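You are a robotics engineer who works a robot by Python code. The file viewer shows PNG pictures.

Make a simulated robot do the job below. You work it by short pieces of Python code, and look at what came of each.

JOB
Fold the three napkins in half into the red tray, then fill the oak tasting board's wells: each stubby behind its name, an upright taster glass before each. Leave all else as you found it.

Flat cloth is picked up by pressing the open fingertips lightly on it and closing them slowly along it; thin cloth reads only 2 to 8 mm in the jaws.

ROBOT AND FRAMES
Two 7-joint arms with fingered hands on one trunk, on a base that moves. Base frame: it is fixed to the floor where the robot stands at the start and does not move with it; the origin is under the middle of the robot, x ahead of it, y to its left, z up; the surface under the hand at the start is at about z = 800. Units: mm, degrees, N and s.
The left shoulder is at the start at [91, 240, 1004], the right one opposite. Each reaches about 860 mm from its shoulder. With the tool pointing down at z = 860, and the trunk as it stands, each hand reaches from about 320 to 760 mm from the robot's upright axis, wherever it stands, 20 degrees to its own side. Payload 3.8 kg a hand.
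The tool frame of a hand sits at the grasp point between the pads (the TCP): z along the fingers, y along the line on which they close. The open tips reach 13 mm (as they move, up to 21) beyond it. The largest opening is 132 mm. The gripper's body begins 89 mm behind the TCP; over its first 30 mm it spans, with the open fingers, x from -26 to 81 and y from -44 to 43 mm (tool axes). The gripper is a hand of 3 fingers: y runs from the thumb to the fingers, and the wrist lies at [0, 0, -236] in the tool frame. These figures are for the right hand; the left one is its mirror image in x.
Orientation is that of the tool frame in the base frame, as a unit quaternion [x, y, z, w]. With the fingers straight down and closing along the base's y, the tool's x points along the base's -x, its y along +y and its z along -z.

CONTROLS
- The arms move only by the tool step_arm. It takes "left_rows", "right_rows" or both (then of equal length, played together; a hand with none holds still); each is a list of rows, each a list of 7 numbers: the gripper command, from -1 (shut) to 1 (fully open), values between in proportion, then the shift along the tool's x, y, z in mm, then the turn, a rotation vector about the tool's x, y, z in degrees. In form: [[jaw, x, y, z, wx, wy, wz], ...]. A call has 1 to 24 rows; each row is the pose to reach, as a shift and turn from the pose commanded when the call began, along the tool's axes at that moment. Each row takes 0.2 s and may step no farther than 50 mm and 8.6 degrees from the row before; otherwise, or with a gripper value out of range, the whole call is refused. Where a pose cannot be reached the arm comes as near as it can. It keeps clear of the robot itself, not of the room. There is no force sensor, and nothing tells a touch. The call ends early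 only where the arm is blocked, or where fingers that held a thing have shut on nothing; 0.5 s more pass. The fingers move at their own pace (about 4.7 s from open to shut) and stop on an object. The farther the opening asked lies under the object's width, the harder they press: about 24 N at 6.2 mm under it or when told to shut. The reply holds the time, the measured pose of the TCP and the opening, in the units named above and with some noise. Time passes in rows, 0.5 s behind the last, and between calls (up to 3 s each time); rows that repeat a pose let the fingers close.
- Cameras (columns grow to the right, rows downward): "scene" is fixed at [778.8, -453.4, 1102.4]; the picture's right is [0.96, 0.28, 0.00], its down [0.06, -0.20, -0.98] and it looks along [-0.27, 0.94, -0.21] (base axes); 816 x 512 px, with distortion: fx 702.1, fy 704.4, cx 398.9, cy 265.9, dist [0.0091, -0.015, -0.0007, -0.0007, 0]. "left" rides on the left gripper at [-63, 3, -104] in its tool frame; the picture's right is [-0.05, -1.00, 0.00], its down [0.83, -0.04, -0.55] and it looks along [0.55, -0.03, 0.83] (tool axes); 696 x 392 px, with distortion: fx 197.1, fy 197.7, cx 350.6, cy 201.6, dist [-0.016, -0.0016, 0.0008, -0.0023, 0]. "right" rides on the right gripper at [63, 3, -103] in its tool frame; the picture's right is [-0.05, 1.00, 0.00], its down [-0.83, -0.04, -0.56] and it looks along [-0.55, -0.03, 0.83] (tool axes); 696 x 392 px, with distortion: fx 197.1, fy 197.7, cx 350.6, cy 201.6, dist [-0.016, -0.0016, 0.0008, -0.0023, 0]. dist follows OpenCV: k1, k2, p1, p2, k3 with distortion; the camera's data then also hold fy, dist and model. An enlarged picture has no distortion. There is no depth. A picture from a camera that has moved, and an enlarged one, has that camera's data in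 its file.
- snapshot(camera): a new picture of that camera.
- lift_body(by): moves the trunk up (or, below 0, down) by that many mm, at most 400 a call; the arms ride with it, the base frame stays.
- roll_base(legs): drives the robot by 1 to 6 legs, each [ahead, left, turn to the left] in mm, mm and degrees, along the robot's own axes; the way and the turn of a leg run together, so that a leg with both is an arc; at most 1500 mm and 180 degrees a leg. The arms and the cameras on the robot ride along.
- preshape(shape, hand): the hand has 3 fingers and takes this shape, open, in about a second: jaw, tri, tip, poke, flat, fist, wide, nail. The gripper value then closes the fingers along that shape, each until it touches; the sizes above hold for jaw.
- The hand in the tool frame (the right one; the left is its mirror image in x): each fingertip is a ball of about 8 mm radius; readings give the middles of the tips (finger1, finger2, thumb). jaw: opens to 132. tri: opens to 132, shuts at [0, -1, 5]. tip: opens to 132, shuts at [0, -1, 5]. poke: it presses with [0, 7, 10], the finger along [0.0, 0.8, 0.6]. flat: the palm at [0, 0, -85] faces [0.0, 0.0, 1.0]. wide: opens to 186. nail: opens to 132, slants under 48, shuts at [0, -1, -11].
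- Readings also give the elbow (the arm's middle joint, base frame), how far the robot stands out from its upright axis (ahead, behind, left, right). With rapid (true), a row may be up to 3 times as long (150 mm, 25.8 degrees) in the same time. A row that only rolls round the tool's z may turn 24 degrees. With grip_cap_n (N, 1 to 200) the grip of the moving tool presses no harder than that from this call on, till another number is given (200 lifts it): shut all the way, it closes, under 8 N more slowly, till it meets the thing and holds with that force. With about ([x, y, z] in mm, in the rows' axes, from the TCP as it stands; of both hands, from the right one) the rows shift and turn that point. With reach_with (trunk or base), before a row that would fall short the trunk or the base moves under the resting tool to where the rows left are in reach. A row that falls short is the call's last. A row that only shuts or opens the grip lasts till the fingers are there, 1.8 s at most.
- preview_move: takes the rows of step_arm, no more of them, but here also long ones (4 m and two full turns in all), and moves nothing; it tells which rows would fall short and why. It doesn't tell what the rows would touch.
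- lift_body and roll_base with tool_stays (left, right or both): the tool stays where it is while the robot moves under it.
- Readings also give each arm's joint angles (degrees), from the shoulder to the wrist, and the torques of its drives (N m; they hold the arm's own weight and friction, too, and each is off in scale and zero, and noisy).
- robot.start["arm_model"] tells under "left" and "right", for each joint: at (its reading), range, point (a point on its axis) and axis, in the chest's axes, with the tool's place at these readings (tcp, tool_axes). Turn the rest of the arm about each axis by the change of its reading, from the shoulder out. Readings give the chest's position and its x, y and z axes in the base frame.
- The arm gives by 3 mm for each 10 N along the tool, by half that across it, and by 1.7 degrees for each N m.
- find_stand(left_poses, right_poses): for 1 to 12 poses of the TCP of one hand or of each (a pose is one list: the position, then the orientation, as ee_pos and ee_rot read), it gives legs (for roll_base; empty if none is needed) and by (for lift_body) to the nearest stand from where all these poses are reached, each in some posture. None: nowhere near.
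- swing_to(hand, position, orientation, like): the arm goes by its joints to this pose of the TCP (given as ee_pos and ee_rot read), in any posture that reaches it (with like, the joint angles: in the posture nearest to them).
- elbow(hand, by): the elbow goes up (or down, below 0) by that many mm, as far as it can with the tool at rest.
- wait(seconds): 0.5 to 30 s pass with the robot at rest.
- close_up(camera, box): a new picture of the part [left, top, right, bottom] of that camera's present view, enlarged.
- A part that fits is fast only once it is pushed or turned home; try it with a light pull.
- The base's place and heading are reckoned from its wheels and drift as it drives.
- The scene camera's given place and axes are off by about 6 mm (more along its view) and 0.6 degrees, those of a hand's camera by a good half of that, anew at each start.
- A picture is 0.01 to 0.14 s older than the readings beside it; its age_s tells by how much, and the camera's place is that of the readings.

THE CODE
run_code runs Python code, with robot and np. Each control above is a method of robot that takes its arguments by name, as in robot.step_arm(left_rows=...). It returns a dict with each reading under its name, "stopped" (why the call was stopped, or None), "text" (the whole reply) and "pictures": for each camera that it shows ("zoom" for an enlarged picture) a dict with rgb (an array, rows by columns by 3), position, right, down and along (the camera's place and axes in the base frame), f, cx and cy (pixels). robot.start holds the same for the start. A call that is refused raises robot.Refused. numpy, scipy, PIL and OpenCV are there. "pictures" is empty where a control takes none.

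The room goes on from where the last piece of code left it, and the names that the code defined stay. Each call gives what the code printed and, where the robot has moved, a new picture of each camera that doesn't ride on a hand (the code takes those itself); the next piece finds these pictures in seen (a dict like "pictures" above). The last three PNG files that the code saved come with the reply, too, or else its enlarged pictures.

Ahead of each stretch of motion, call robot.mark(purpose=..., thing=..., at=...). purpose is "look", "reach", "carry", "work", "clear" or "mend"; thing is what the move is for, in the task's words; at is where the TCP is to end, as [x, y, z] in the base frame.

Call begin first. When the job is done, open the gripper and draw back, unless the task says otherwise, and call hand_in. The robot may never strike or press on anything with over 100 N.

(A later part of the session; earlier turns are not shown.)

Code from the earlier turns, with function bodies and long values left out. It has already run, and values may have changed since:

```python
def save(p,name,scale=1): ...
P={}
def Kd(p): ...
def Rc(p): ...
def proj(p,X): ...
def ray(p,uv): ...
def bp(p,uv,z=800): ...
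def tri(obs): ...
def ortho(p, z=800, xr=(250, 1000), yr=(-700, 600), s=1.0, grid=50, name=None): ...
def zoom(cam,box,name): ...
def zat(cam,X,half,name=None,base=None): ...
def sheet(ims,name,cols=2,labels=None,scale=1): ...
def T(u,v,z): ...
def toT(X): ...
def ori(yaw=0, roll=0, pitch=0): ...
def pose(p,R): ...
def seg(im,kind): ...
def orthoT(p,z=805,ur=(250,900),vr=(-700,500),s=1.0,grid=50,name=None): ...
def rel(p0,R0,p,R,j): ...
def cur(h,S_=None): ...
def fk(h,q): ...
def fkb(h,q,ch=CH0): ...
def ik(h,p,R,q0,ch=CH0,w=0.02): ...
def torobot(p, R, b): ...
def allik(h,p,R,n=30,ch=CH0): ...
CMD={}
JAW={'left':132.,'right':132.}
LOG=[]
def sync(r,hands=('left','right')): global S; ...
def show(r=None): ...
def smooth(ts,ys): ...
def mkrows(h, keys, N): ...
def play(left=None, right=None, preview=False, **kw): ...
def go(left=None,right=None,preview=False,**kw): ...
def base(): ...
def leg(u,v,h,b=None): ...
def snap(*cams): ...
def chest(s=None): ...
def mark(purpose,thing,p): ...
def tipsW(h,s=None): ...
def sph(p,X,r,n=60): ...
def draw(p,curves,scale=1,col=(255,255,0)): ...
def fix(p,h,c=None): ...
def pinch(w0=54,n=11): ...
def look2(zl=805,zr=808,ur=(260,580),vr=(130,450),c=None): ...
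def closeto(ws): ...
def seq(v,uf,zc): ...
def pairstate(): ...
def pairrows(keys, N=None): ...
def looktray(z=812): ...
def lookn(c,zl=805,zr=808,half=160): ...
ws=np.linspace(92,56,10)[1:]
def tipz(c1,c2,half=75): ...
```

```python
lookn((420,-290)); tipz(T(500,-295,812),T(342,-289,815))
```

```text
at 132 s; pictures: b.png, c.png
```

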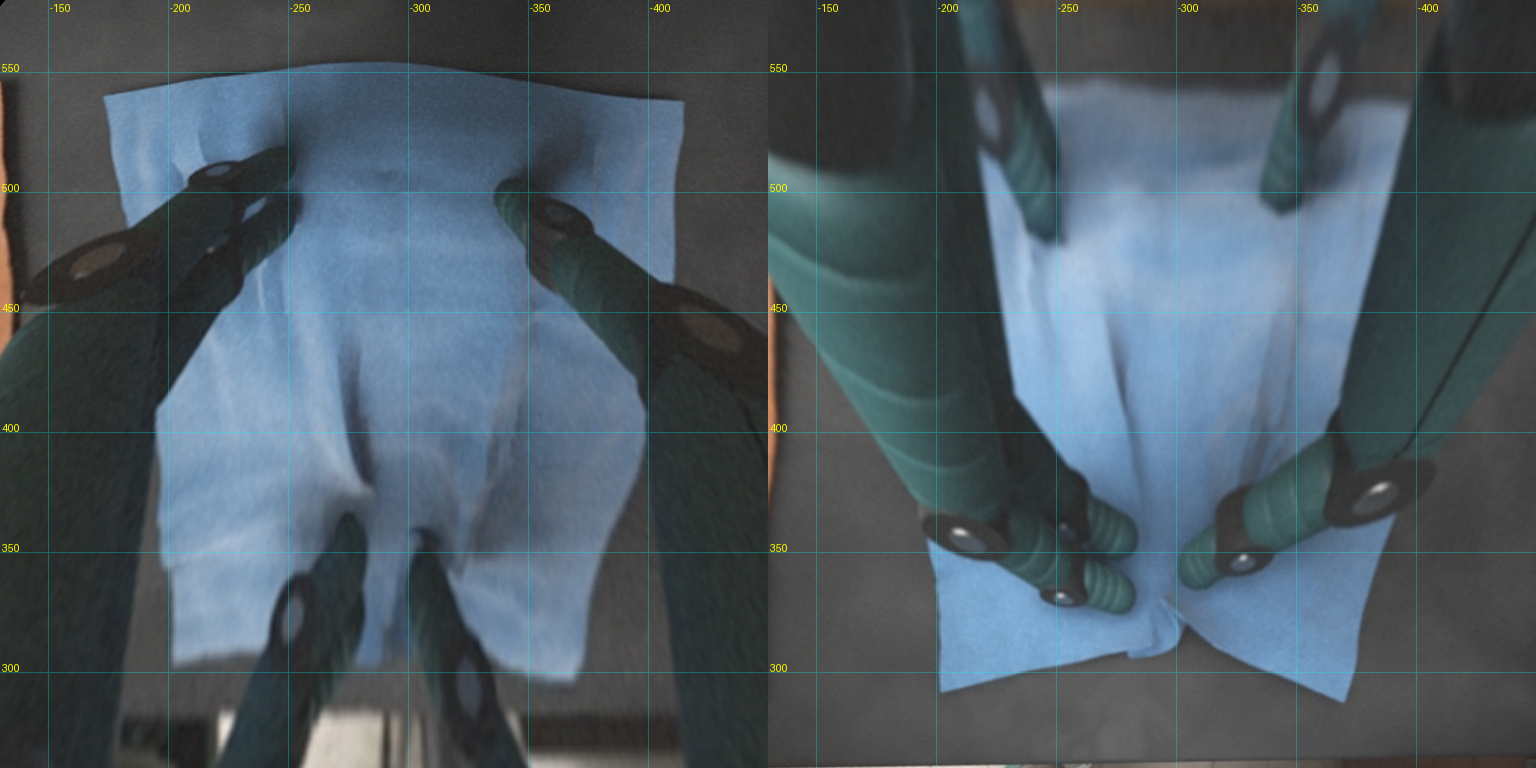

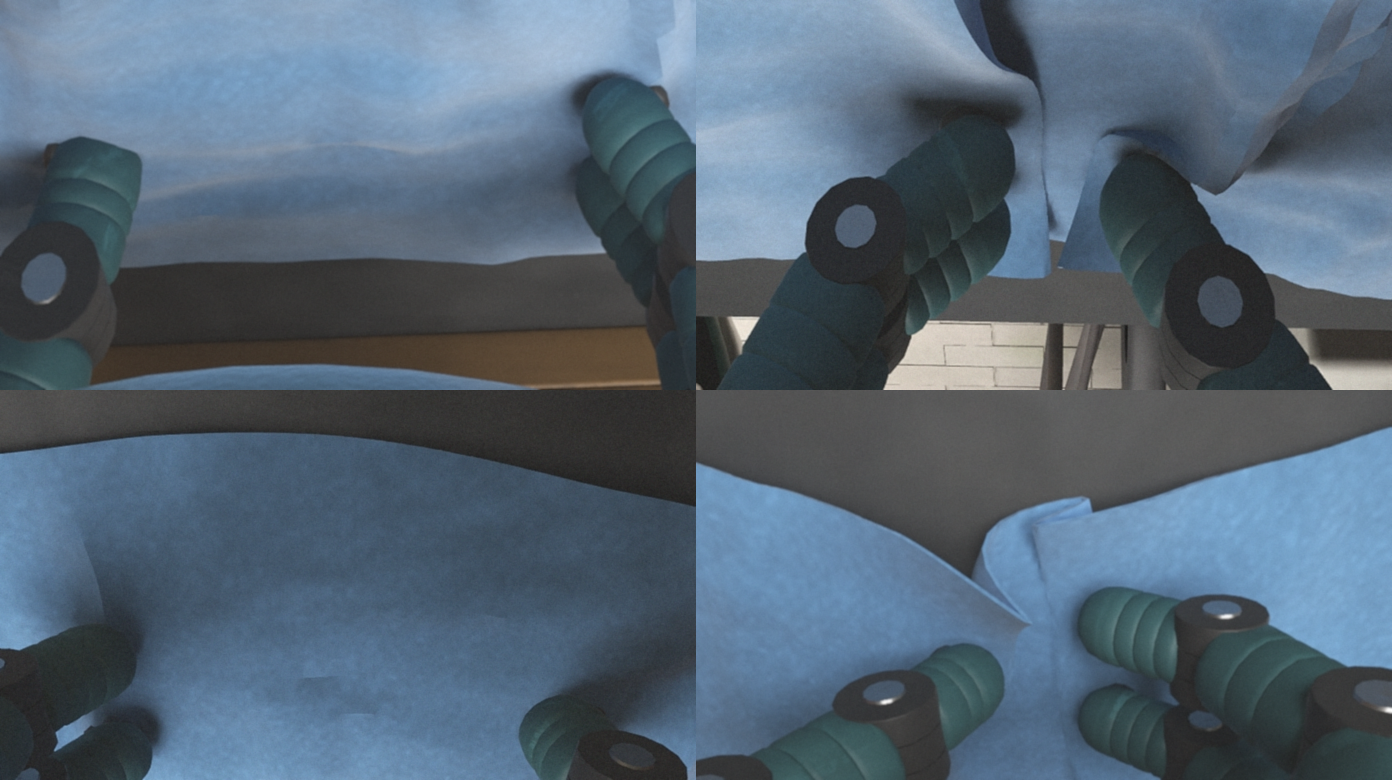

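```python
play(left=[(T(500,-295,813.3),ori(-1,0.2),46)]*3); show()
```

```text
t 132.7 stopped None base [45.6, -49.7, -50.6] chest [76.5, -90.0, 1014.6]
  left T [ 499.9 -294.4  814.3] dcmd [-0.1  0.6  1. ] drot [ 0.1 -0.   0.1] w 79.8 q [118, 94, -84, 124, -80, 82, 25]
     tips [[-11.7, 47.7, 4.5], [11.7, 46.4, 4.4], [0.6, -48.9, 3.6]] tq [8.49, 4.36, 3.67, -1.63, -0.75, -0.23, -0.06]
  right T [ 341.5 -288.6  817.8] dcmd [-0.5  0.4  1.2] drot [ 0.  -0.   0.1] w 20.2 q [132, 18, -79, 95, 99, -86, -44]
     tips [[11.9, 14.0, 4.0], [-12.8, 13.4, 3.6], [-0.2, -19.8, 2.8]] tq [13.88, 4.68, 4.8, 0.05, 0.0, -0.06, 0.04]
at 133 s; pictures: scene
```

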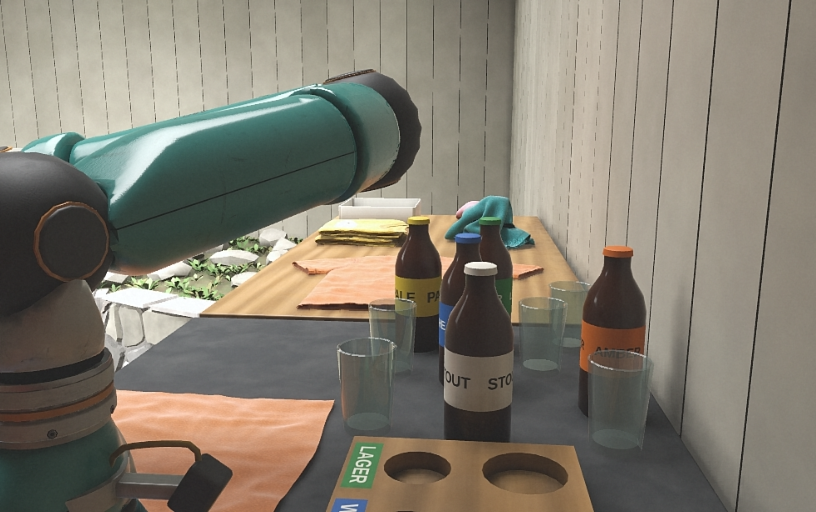

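```python
lookn((420,-290)); tipz(T(500,-295,812),T(342,-289,815))
```

```text
at 138 s; pictures: b.png, c.png
```

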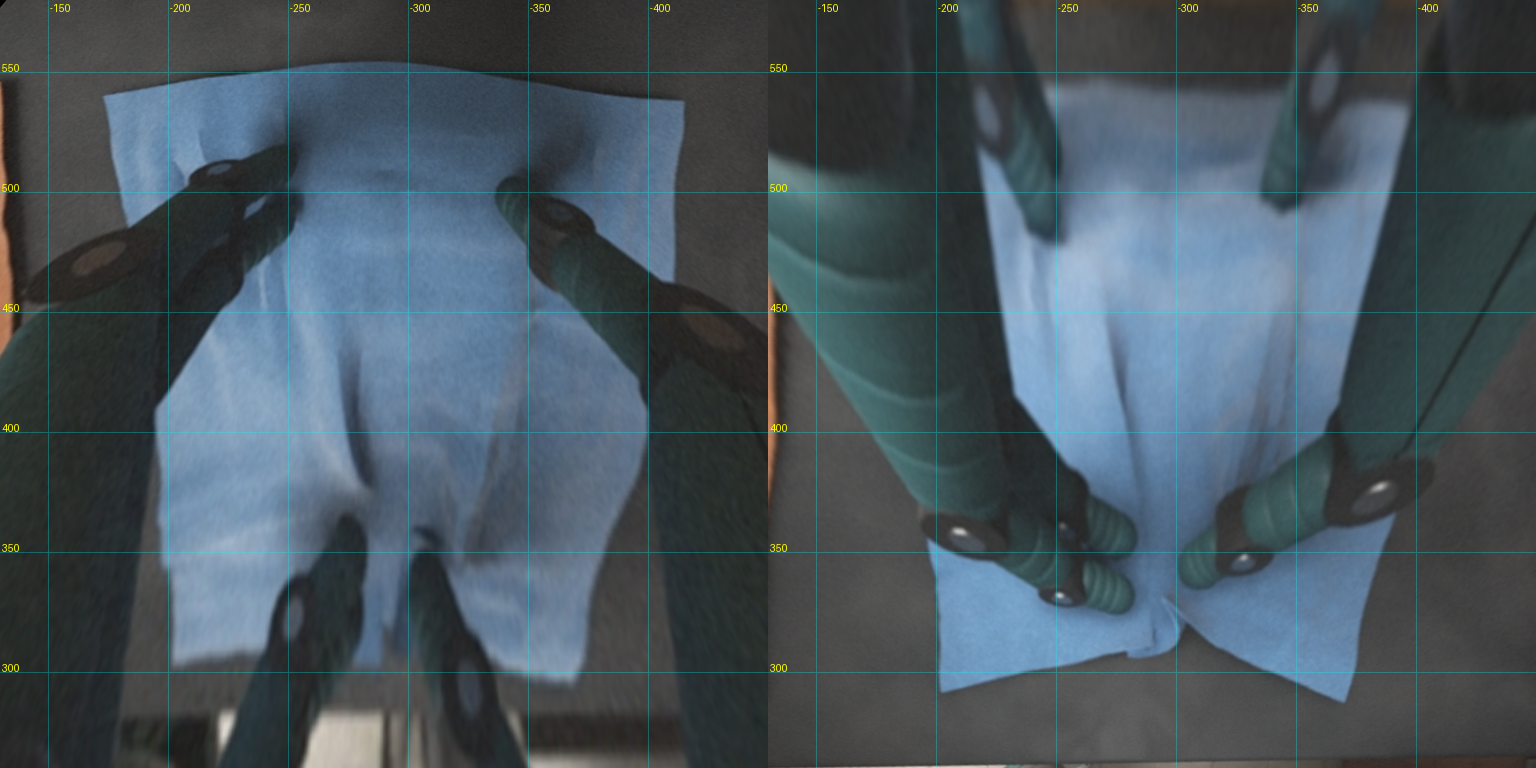

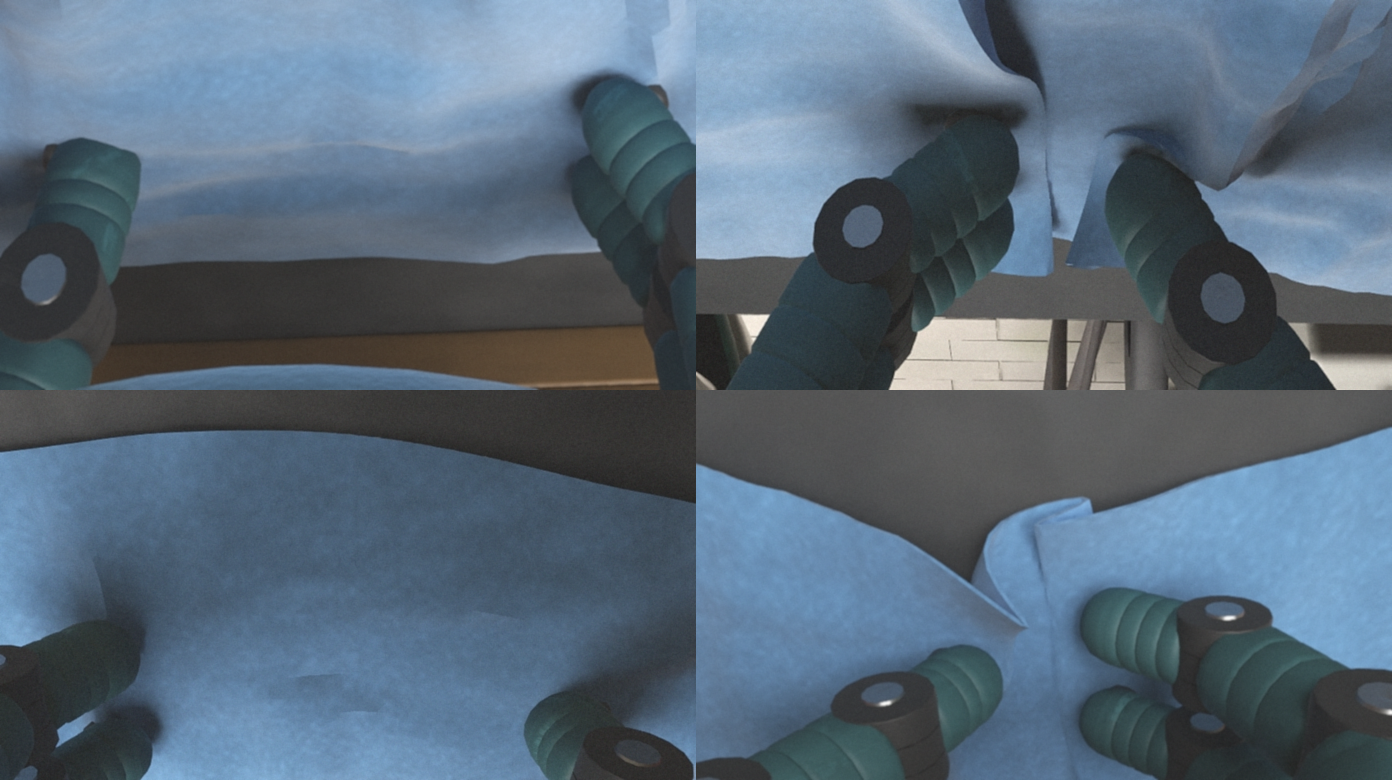

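```python
def creep(left=None,right=None):
    # play rows; after a lost-grip stop go on with the remaining rows
    import re
    while (left or right):
        N=len(left or right)
        args={h+'_rows':[rel(*CMD[h],p,R,w/66-1) for p,R,w in s] for h,s in(('left',left),('right',right)) if s}
        r=robot.step_arm(**args); LOG.append(r); globals()['S']=r
        if r['stopped']:
            print('stop:',r['stopped'],r['left_width'],r['right_width']); k=int(re.search(r'row (\d+)',r['stopped']).group(1))
            sync(r,[h for h,s in(('left',left),('right',right)) if s])
            for h,s in(('left',left),('right',right)):
                if s: JAW[h]=s[k-1][2]
            if 'left the tool' not in r['stopped']: return r
            left=left[k:] if left else None; right=right[k:] if right else None
        else:
            for h,s in(('left',left),('right',right)):
                if s: CMD[h]=(np.array(s[-1][0]),s[-1][1]); JAW[h]=s[-1][2]
            return r
    return r
mark('work','blue napkin',T(500,-295,813))
creep(left=[(T(500,-295,815.5),ori(-1,0.2),86)]*2+[(T(500,-295,813.2),ori(-1,0.2),w) for w in [86]+list(np.arange(82.5,55,-3.5))]); show()
lookn((420,-290)); tipz(T(500,-295,812),T(342,-289,815))
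```

```text
t 143.0 stopped None base [45.6, -49.7, -50.6] chest [76.6, -90.2, 1014.6]
  left T [ 499.9 -295.8  814.6] dcmd [-0.1 -0.8  1.4] drot [-0.1 -0.  -0.1] w 60.5 q [118, 94, -84, 124, -80, 81, 25]
     tips [[-11.9, 37.7, 5.2], [11.9, 40.0, 4.7], [-0.4, -38.2, 4.5]] tq [7.51, 3.6, 3.36, -0.82, 0.2, 0.4, -0.01]
  right T [ 341.4 -288.7  817.9] dcmd [-0.6  0.3  1.3] drot [ 0.  -0.   0.1] w 20.2 q [132, 18, -79, 95, 99, -86, -44]
     tips [[11.9, 12.8, 4.7], [-12.3, 13.6, 5.0], [-0.2, -19.8, 2.8]] tq [13.72, 4.85, 4.72, 0.03, -0.04, -0.03, 0.03]
at 143 s; pictures: scene, b.png, c.png
```

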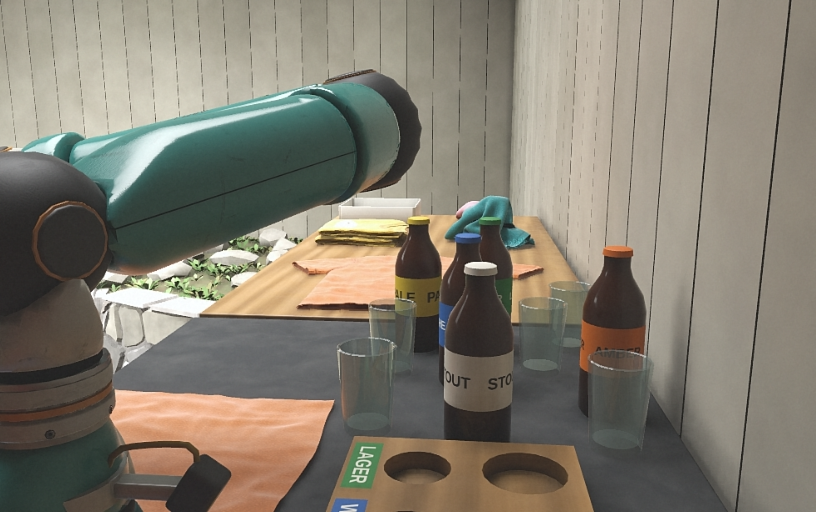

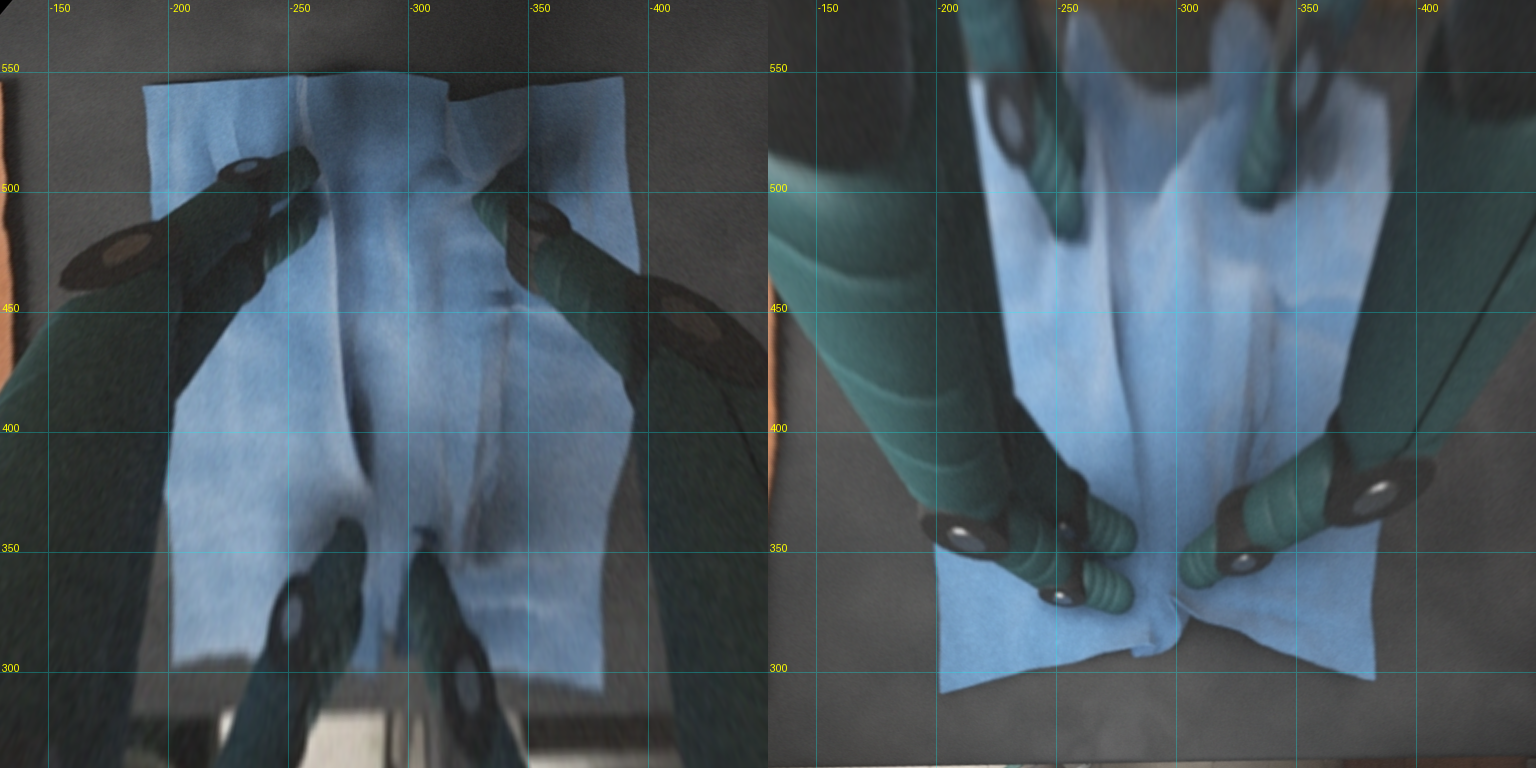

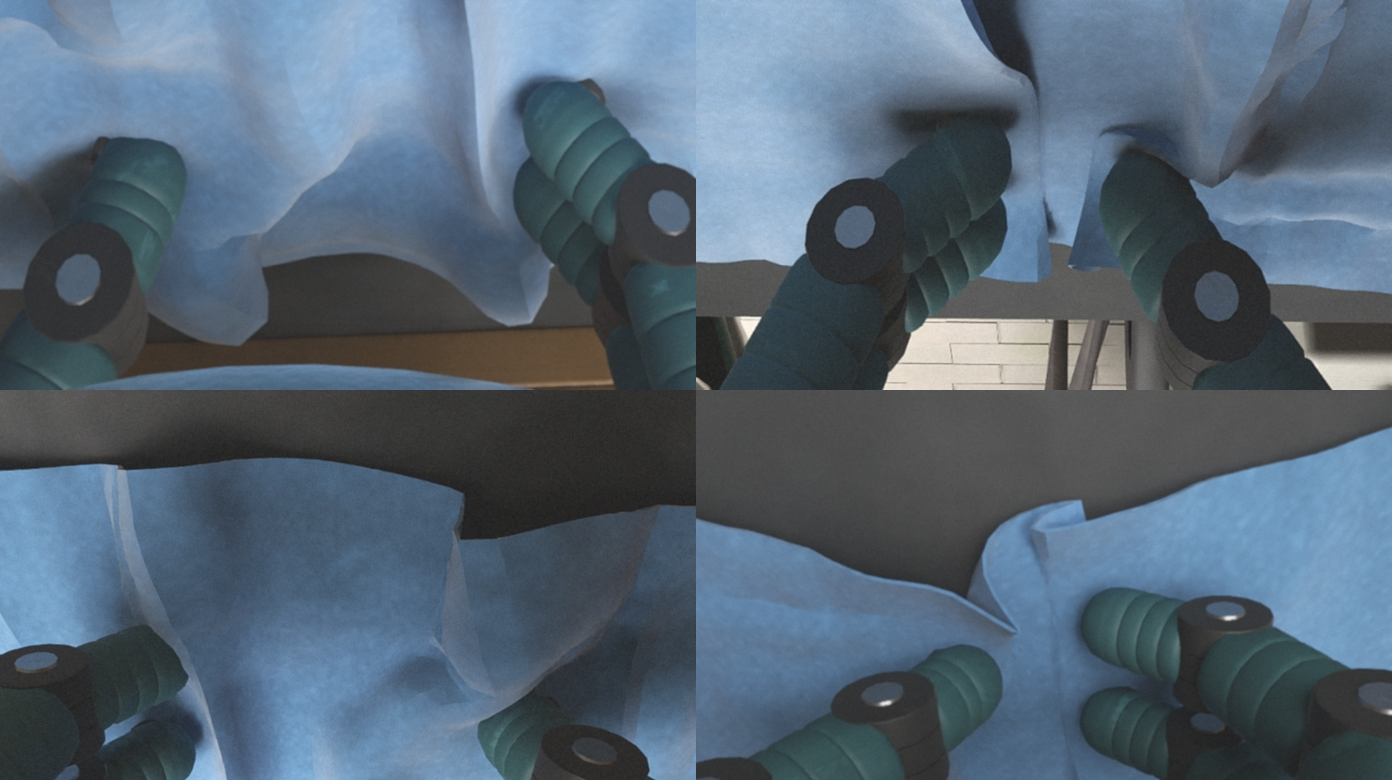

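```python
mark('mend','blue napkin',T(500,-297,813))
JAW['right']=20;JAW['left']=60
go(left=[(6,T(500,-295,813.0),ori(-1,0.3),64),(22,T(500,-298,813.0),None,118)],right=[(1,T(342,-289,816.8),ori(-1,0.4),26),(22,T(342,-289,816.6),None,112)]); show()
lookn((420,-290)); tipz(T(500,-295,812),T(342,-289,815))
```

```text
t 153.4 stopped None base [45.6, -49.7, -50.6] chest [76.8, -90.0, 1014.6]
  left T [ 500.6 -297.5  813. ] dcmd [0.6 0.5 0. ] drot [-0.1 -0.   0. ] w 117.8 q [118, 93, -84, 123, -80, 81, 25]
     tips [[-11.2, 66.8, 4.5], [12.4, 66.5, 5.0], [-0.2, -67.9, 3.3]] tq [8.95, 3.48, 3.86, -0.86, 0.0, -0.06, -0.01]
  right T [ 342.4 -288.6  817. ] dcmd [0.4 0.4 0.4] drot [-0.1 -0.   0.1] w 113.0 q [132, 18, -79, 95, 99, -86, -44]
     tips [[12.2, 64.4, 4.7], [-11.8, 64.1, 5.9], [0.1, -66.0, 4.1]] tq [13.97, 6.03, 5.52, -0.23, -0.05, -0.12, 0.03]
at 153 s; pictures: scene, b.png, c.png
```

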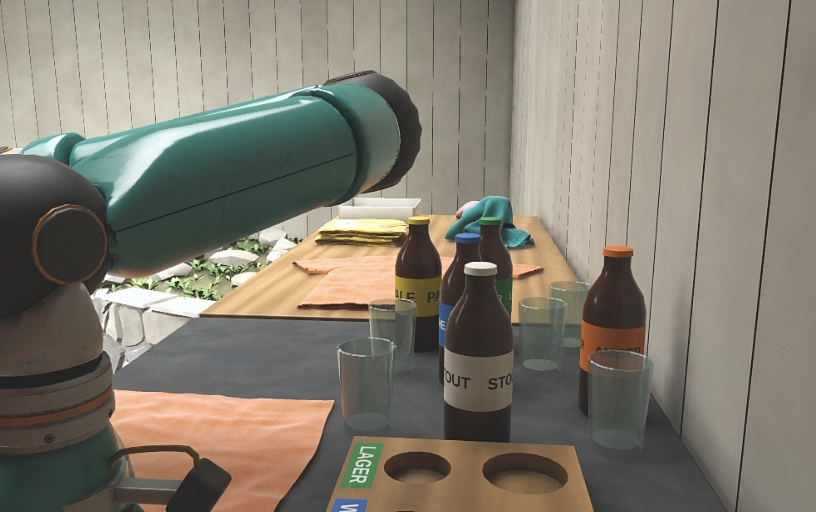

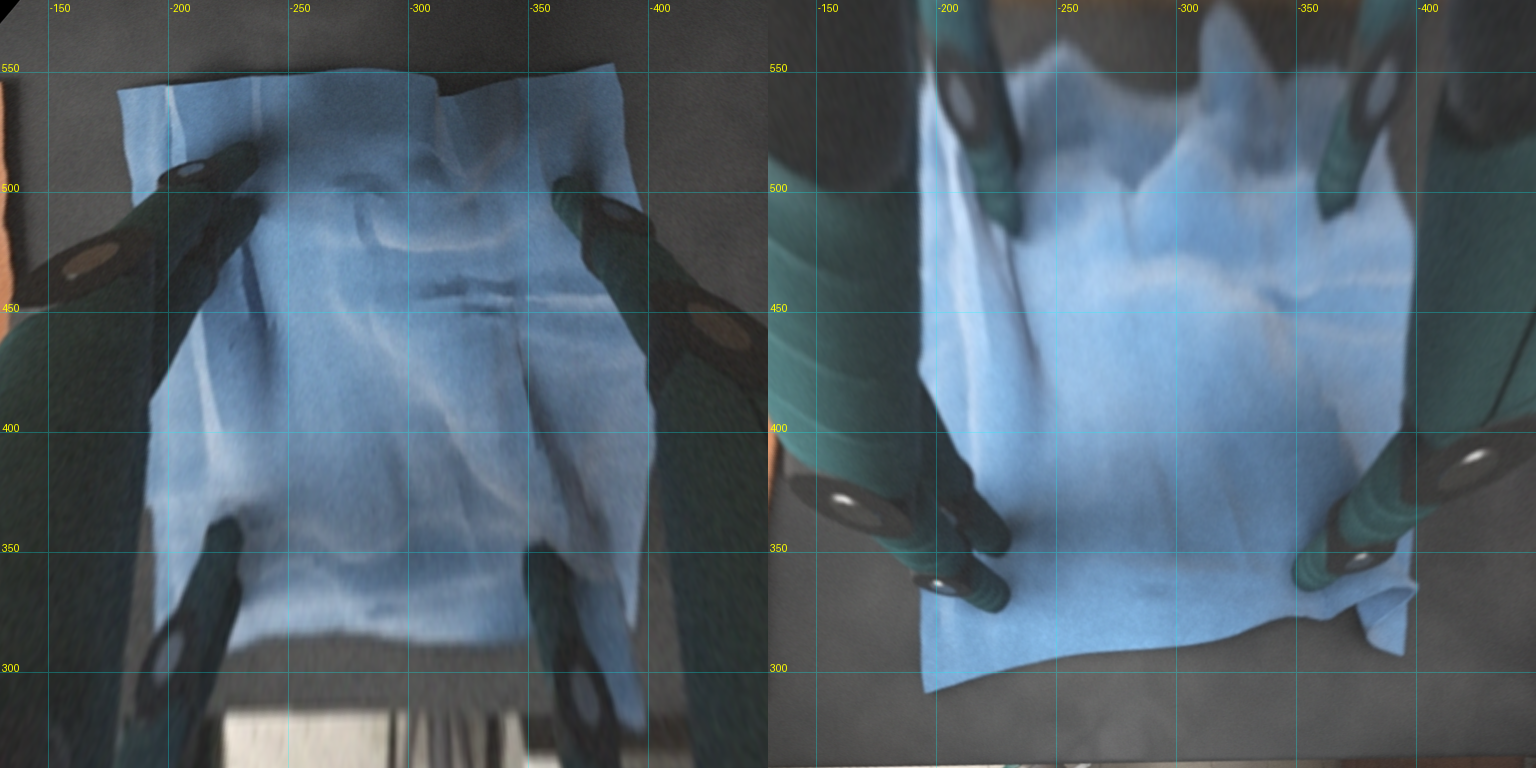

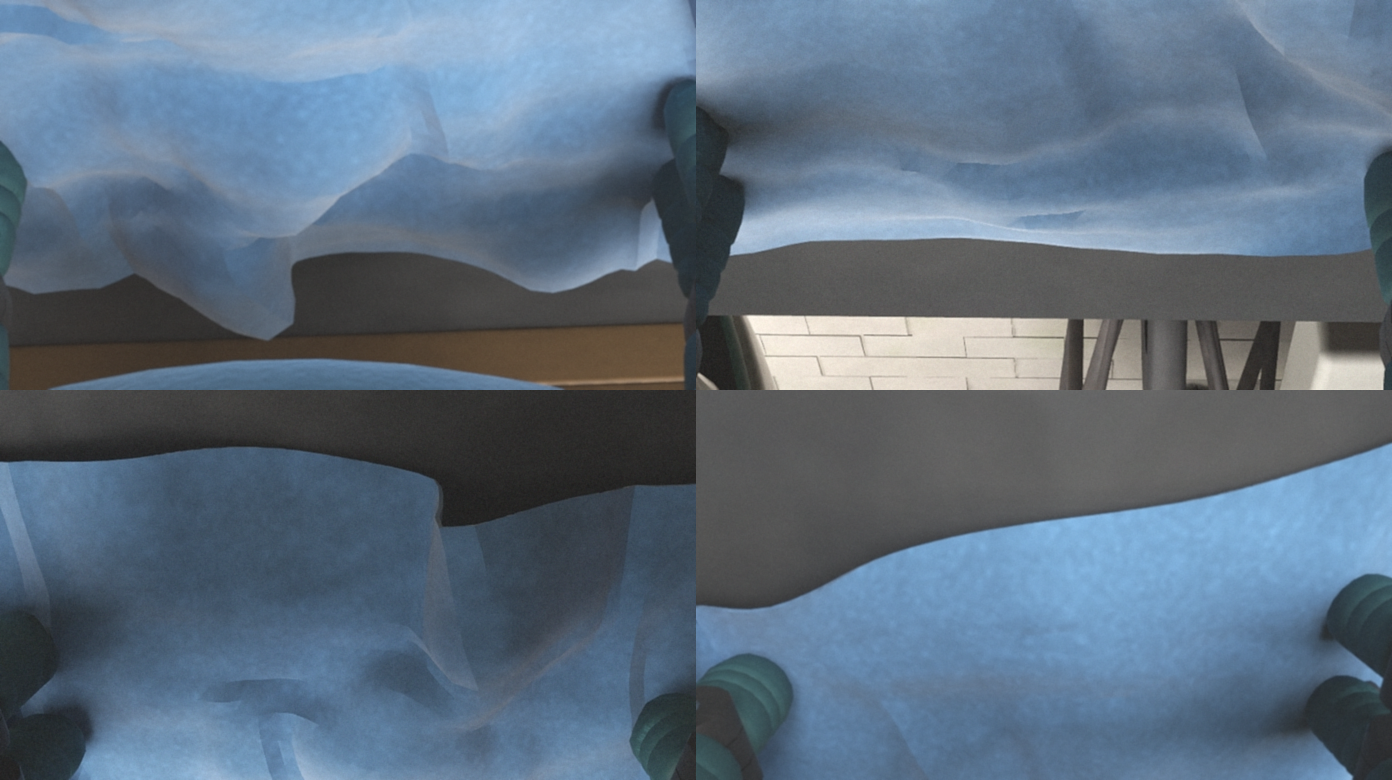

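```python
qa=zat('right',T(315,-235,810),110); qb=zat('right',T(320,-360,812),110)
qc=zat('left',T(530,-230,808),110); qd=zat('left',T(530,-345,808),110)
sheet([qa['rgb'],qb['rgb'],qc['rgb'],qd['rgb']],'a.png',2)
sheet([P['left']['rgb'],P['right']['rgb']],'c.png',1,scale=1.8)
```

```text
at 153 s; pictures: a.png, c.png
```

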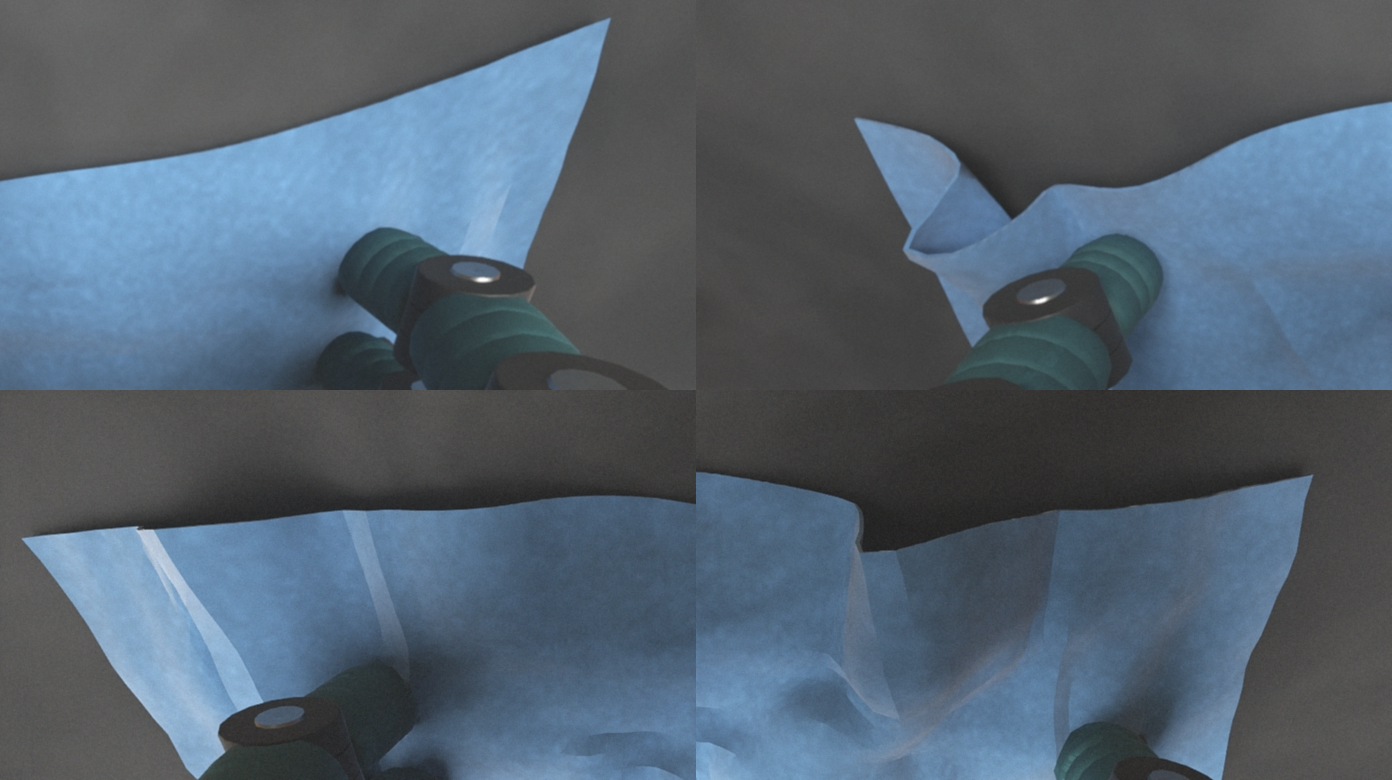

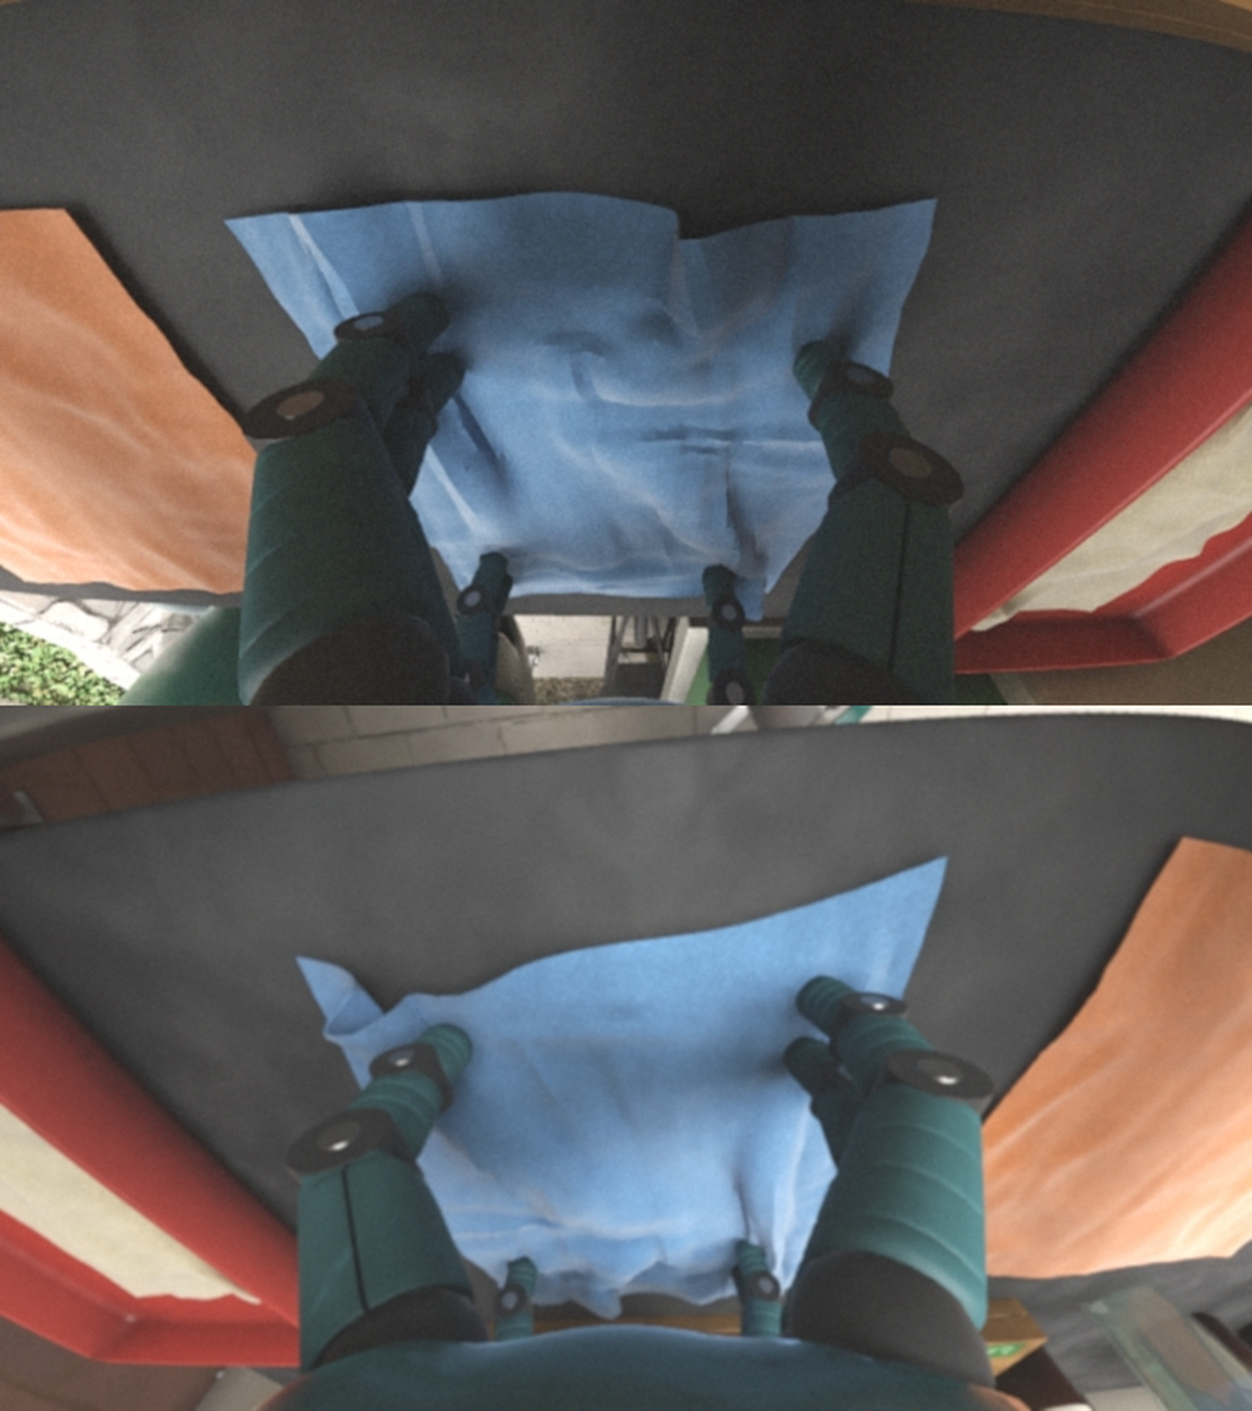

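```python
mark('reach','blue napkin',T(498,-297,813))
RB=ori(5,0.4)
go(left=[(3,T(500,-298,832),None,110),(13,T(498,-297,830),RB,46),(17,T(498,-297,813.2),None,50)],right=[(3,T(343,-291,836),None,104),(13,T(353,-313,834),RB,46),(17,T(353,-313,816.8),None,50)]); show()
mark('work','blue napkin',T(498,-297,813))
ws=[46.5,43,39.5,36,32.5,29]
creep(left=[(T(498,-297,813.2),RB,w) for w in ws],right=[(T(353,-313,816.8),RB,w) for w in ws]); show()
lookn((420,-290)); tipz(T(498,-297,812),T(353,-313,815))
```

```text
t 157.4 stopped None base [45.6, -49.7, -50.6] chest [76.6, -90.0, 1014.7]
  left T [ 498.5 -296.9  814.4] dcmd [0.5 0.1 1.2] drot [ 0.2 -0.  -0.2] w 49.8 q [117, 93, -82, 123, -80, 82, 31]
     tips [[-11.5, 33.2, 4.7], [12.2, 32.1, 5.2], [-0.1, -33.2, 4.0]] tq [8.27, 2.72, 3.1, -1.1, 0.09, -0.04, 0.06]
  right T [ 352.9 -312.7  818.1] dcmd [-0.1  0.3  1.3] drot [ 0.1  0.1 -0.2] w 50.0 q [130, 19, -78, 91, 98, -87, -54]
     tips [[11.3, 31.7, 4.8], [-12.6, 32.3, 5.4], [0.2, -33.5, 4.4]] tq [14.51, 4.13, 4.9, 0.18, 0.11, -0.05, 0.07]
t 161.1 stopped None base [45.6, -49.7, -50.6] chest [76.8, -90.1, 1014.6]
  left T [ 498.3 -296.9  812.6] dcmd [ 0.3  0.1 -0.6] drot [ 0.3  0.1 -0.2] w 20.0 q [117, 93, -83, 123, -80, 82, 31]
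     tips [[-12.2, 13.8, 3.3], [12.0, 12.4, 2.8], [0.8, -11.8, 1.5]] tq [9.11, 4.01, 4.1, -1.34, -0.03, -0.01, -0.02]
  right T [ 352.9 -312.6  816.8] dcmd [-0.1  0.4  0. ] drot [ 0.2  0.1 -0.2] w 16.8 q [130, 19, -78, 91, 98, -87, -54]
     tips [[12.3, 11.6, 3.0], [-11.6, 11.2, 2.3], [0.5, -9.5, 1.5]] tq [15.22, 4.88, 6.08, -0.05, 0.03, -0.01, 0.04]
at 161 s; pictures: scene, b.png, c.png
```

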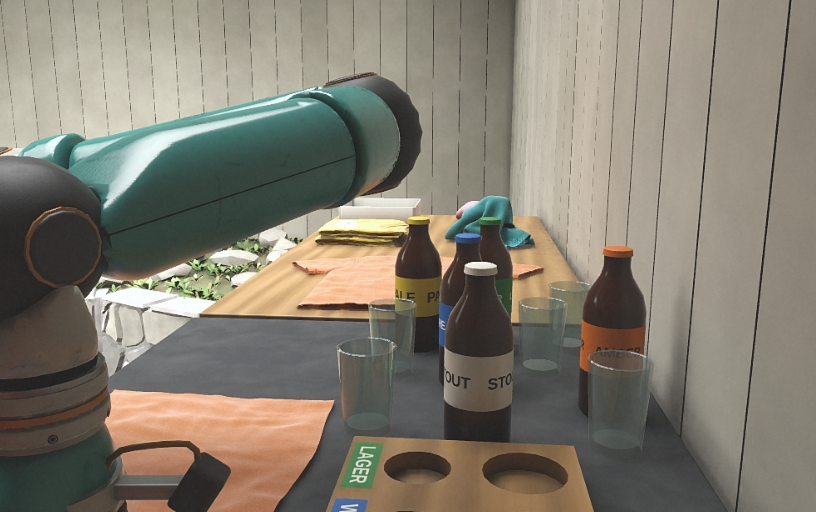

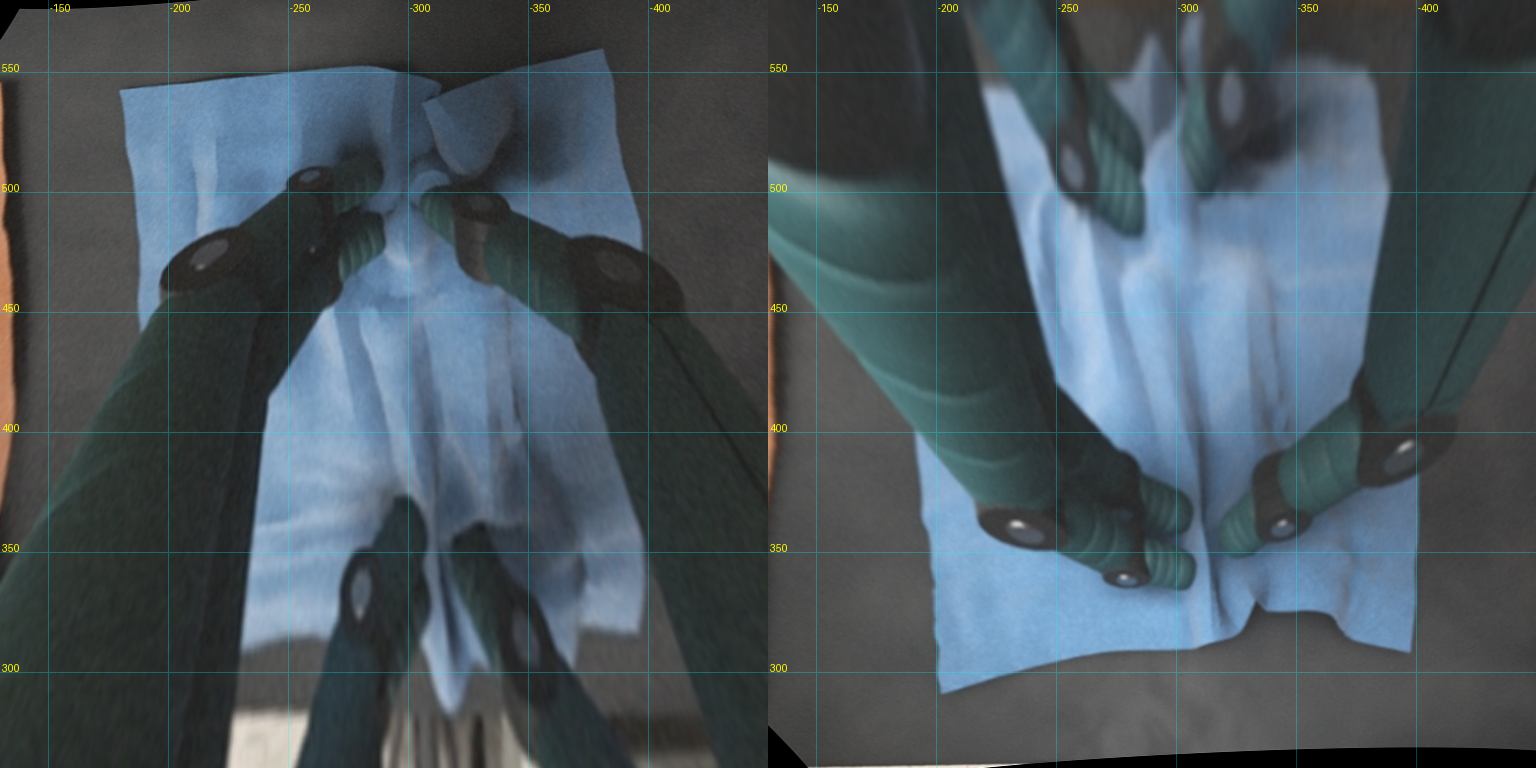

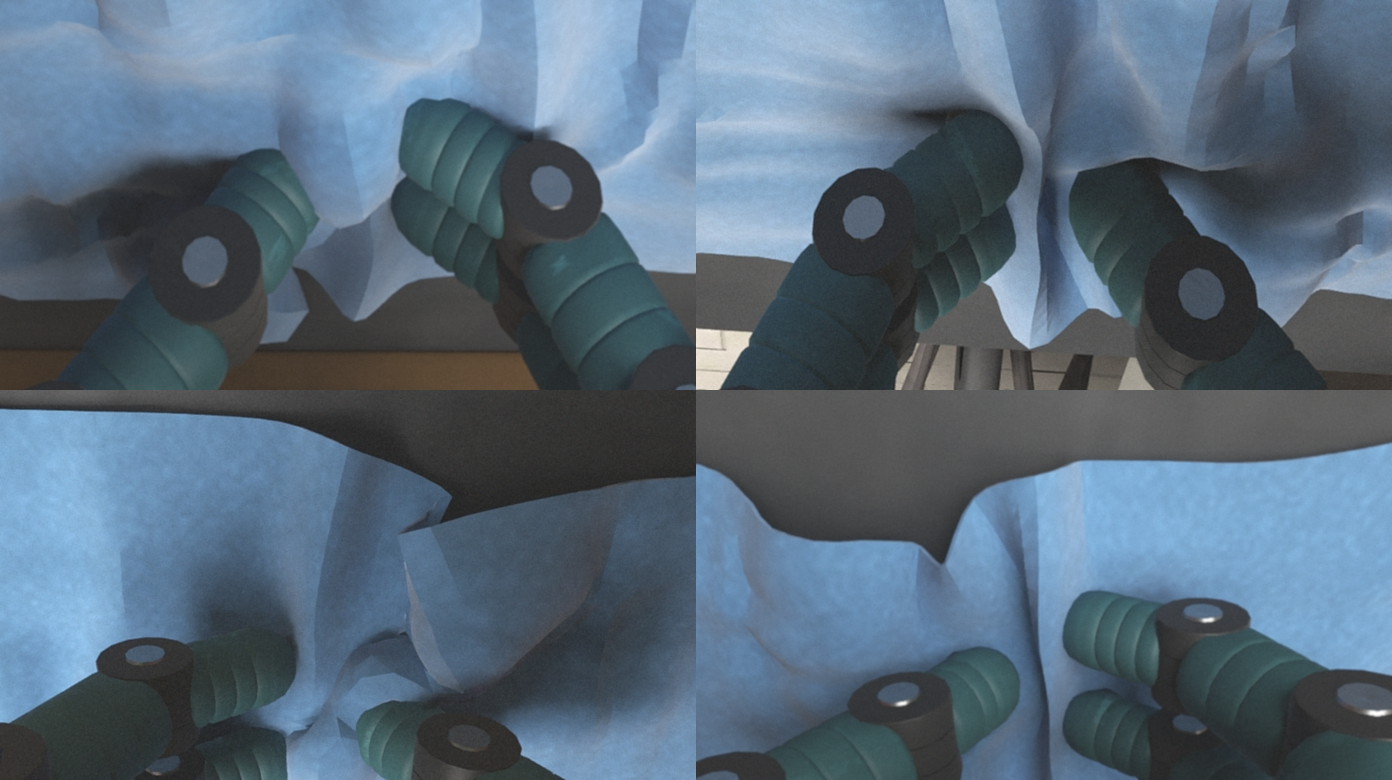

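```python
ws=[22,15,8,0,0]
creep(left=[(T(498,-297,811.0),RB,w) for w in ws],right=[(T(353,-313,814.6),RB,w) for w in ws]); show()
lookn((420,-290)); tipz(T(498,-297,812),T(353,-313,815),30)
```

```text
t 163.3 stopped None base [45.6, -49.7, -50.6] chest [76.6, -89.8, 1014.6]
  left T [ 498.  -296.4  812.2] dcmd [0.  0.6 1.2] drot [ 0.2  0.1 -0.2] w 7.2 q [117, 93, -83, 124, -80, 82, 31]
     tips [[-11.6, 7.7, 3.4], [11.6, 6.7, 3.6], [0.3, -4.8, 0.5]] tq [8.09, 3.54, 3.61, -1.36, -0.18, -0.24, 0.03]
  right T [ 353.4 -312.   816.2] dcmd [0.4 1.  1.6] drot [ 0.3 -0.1 -0.2] w 8.8 q [130, 19, -78, 92, 98, -87, -54]
     tips [[11.9, 7.9, 2.5], [-12.0, 8.2, 2.6], [0.0, -6.2, 1.3]] tq [13.73, 5.55, 4.09, 0.3, -0.09, -0.34, 0.06]
at 163 s; pictures: scene, b.png, c.png
```

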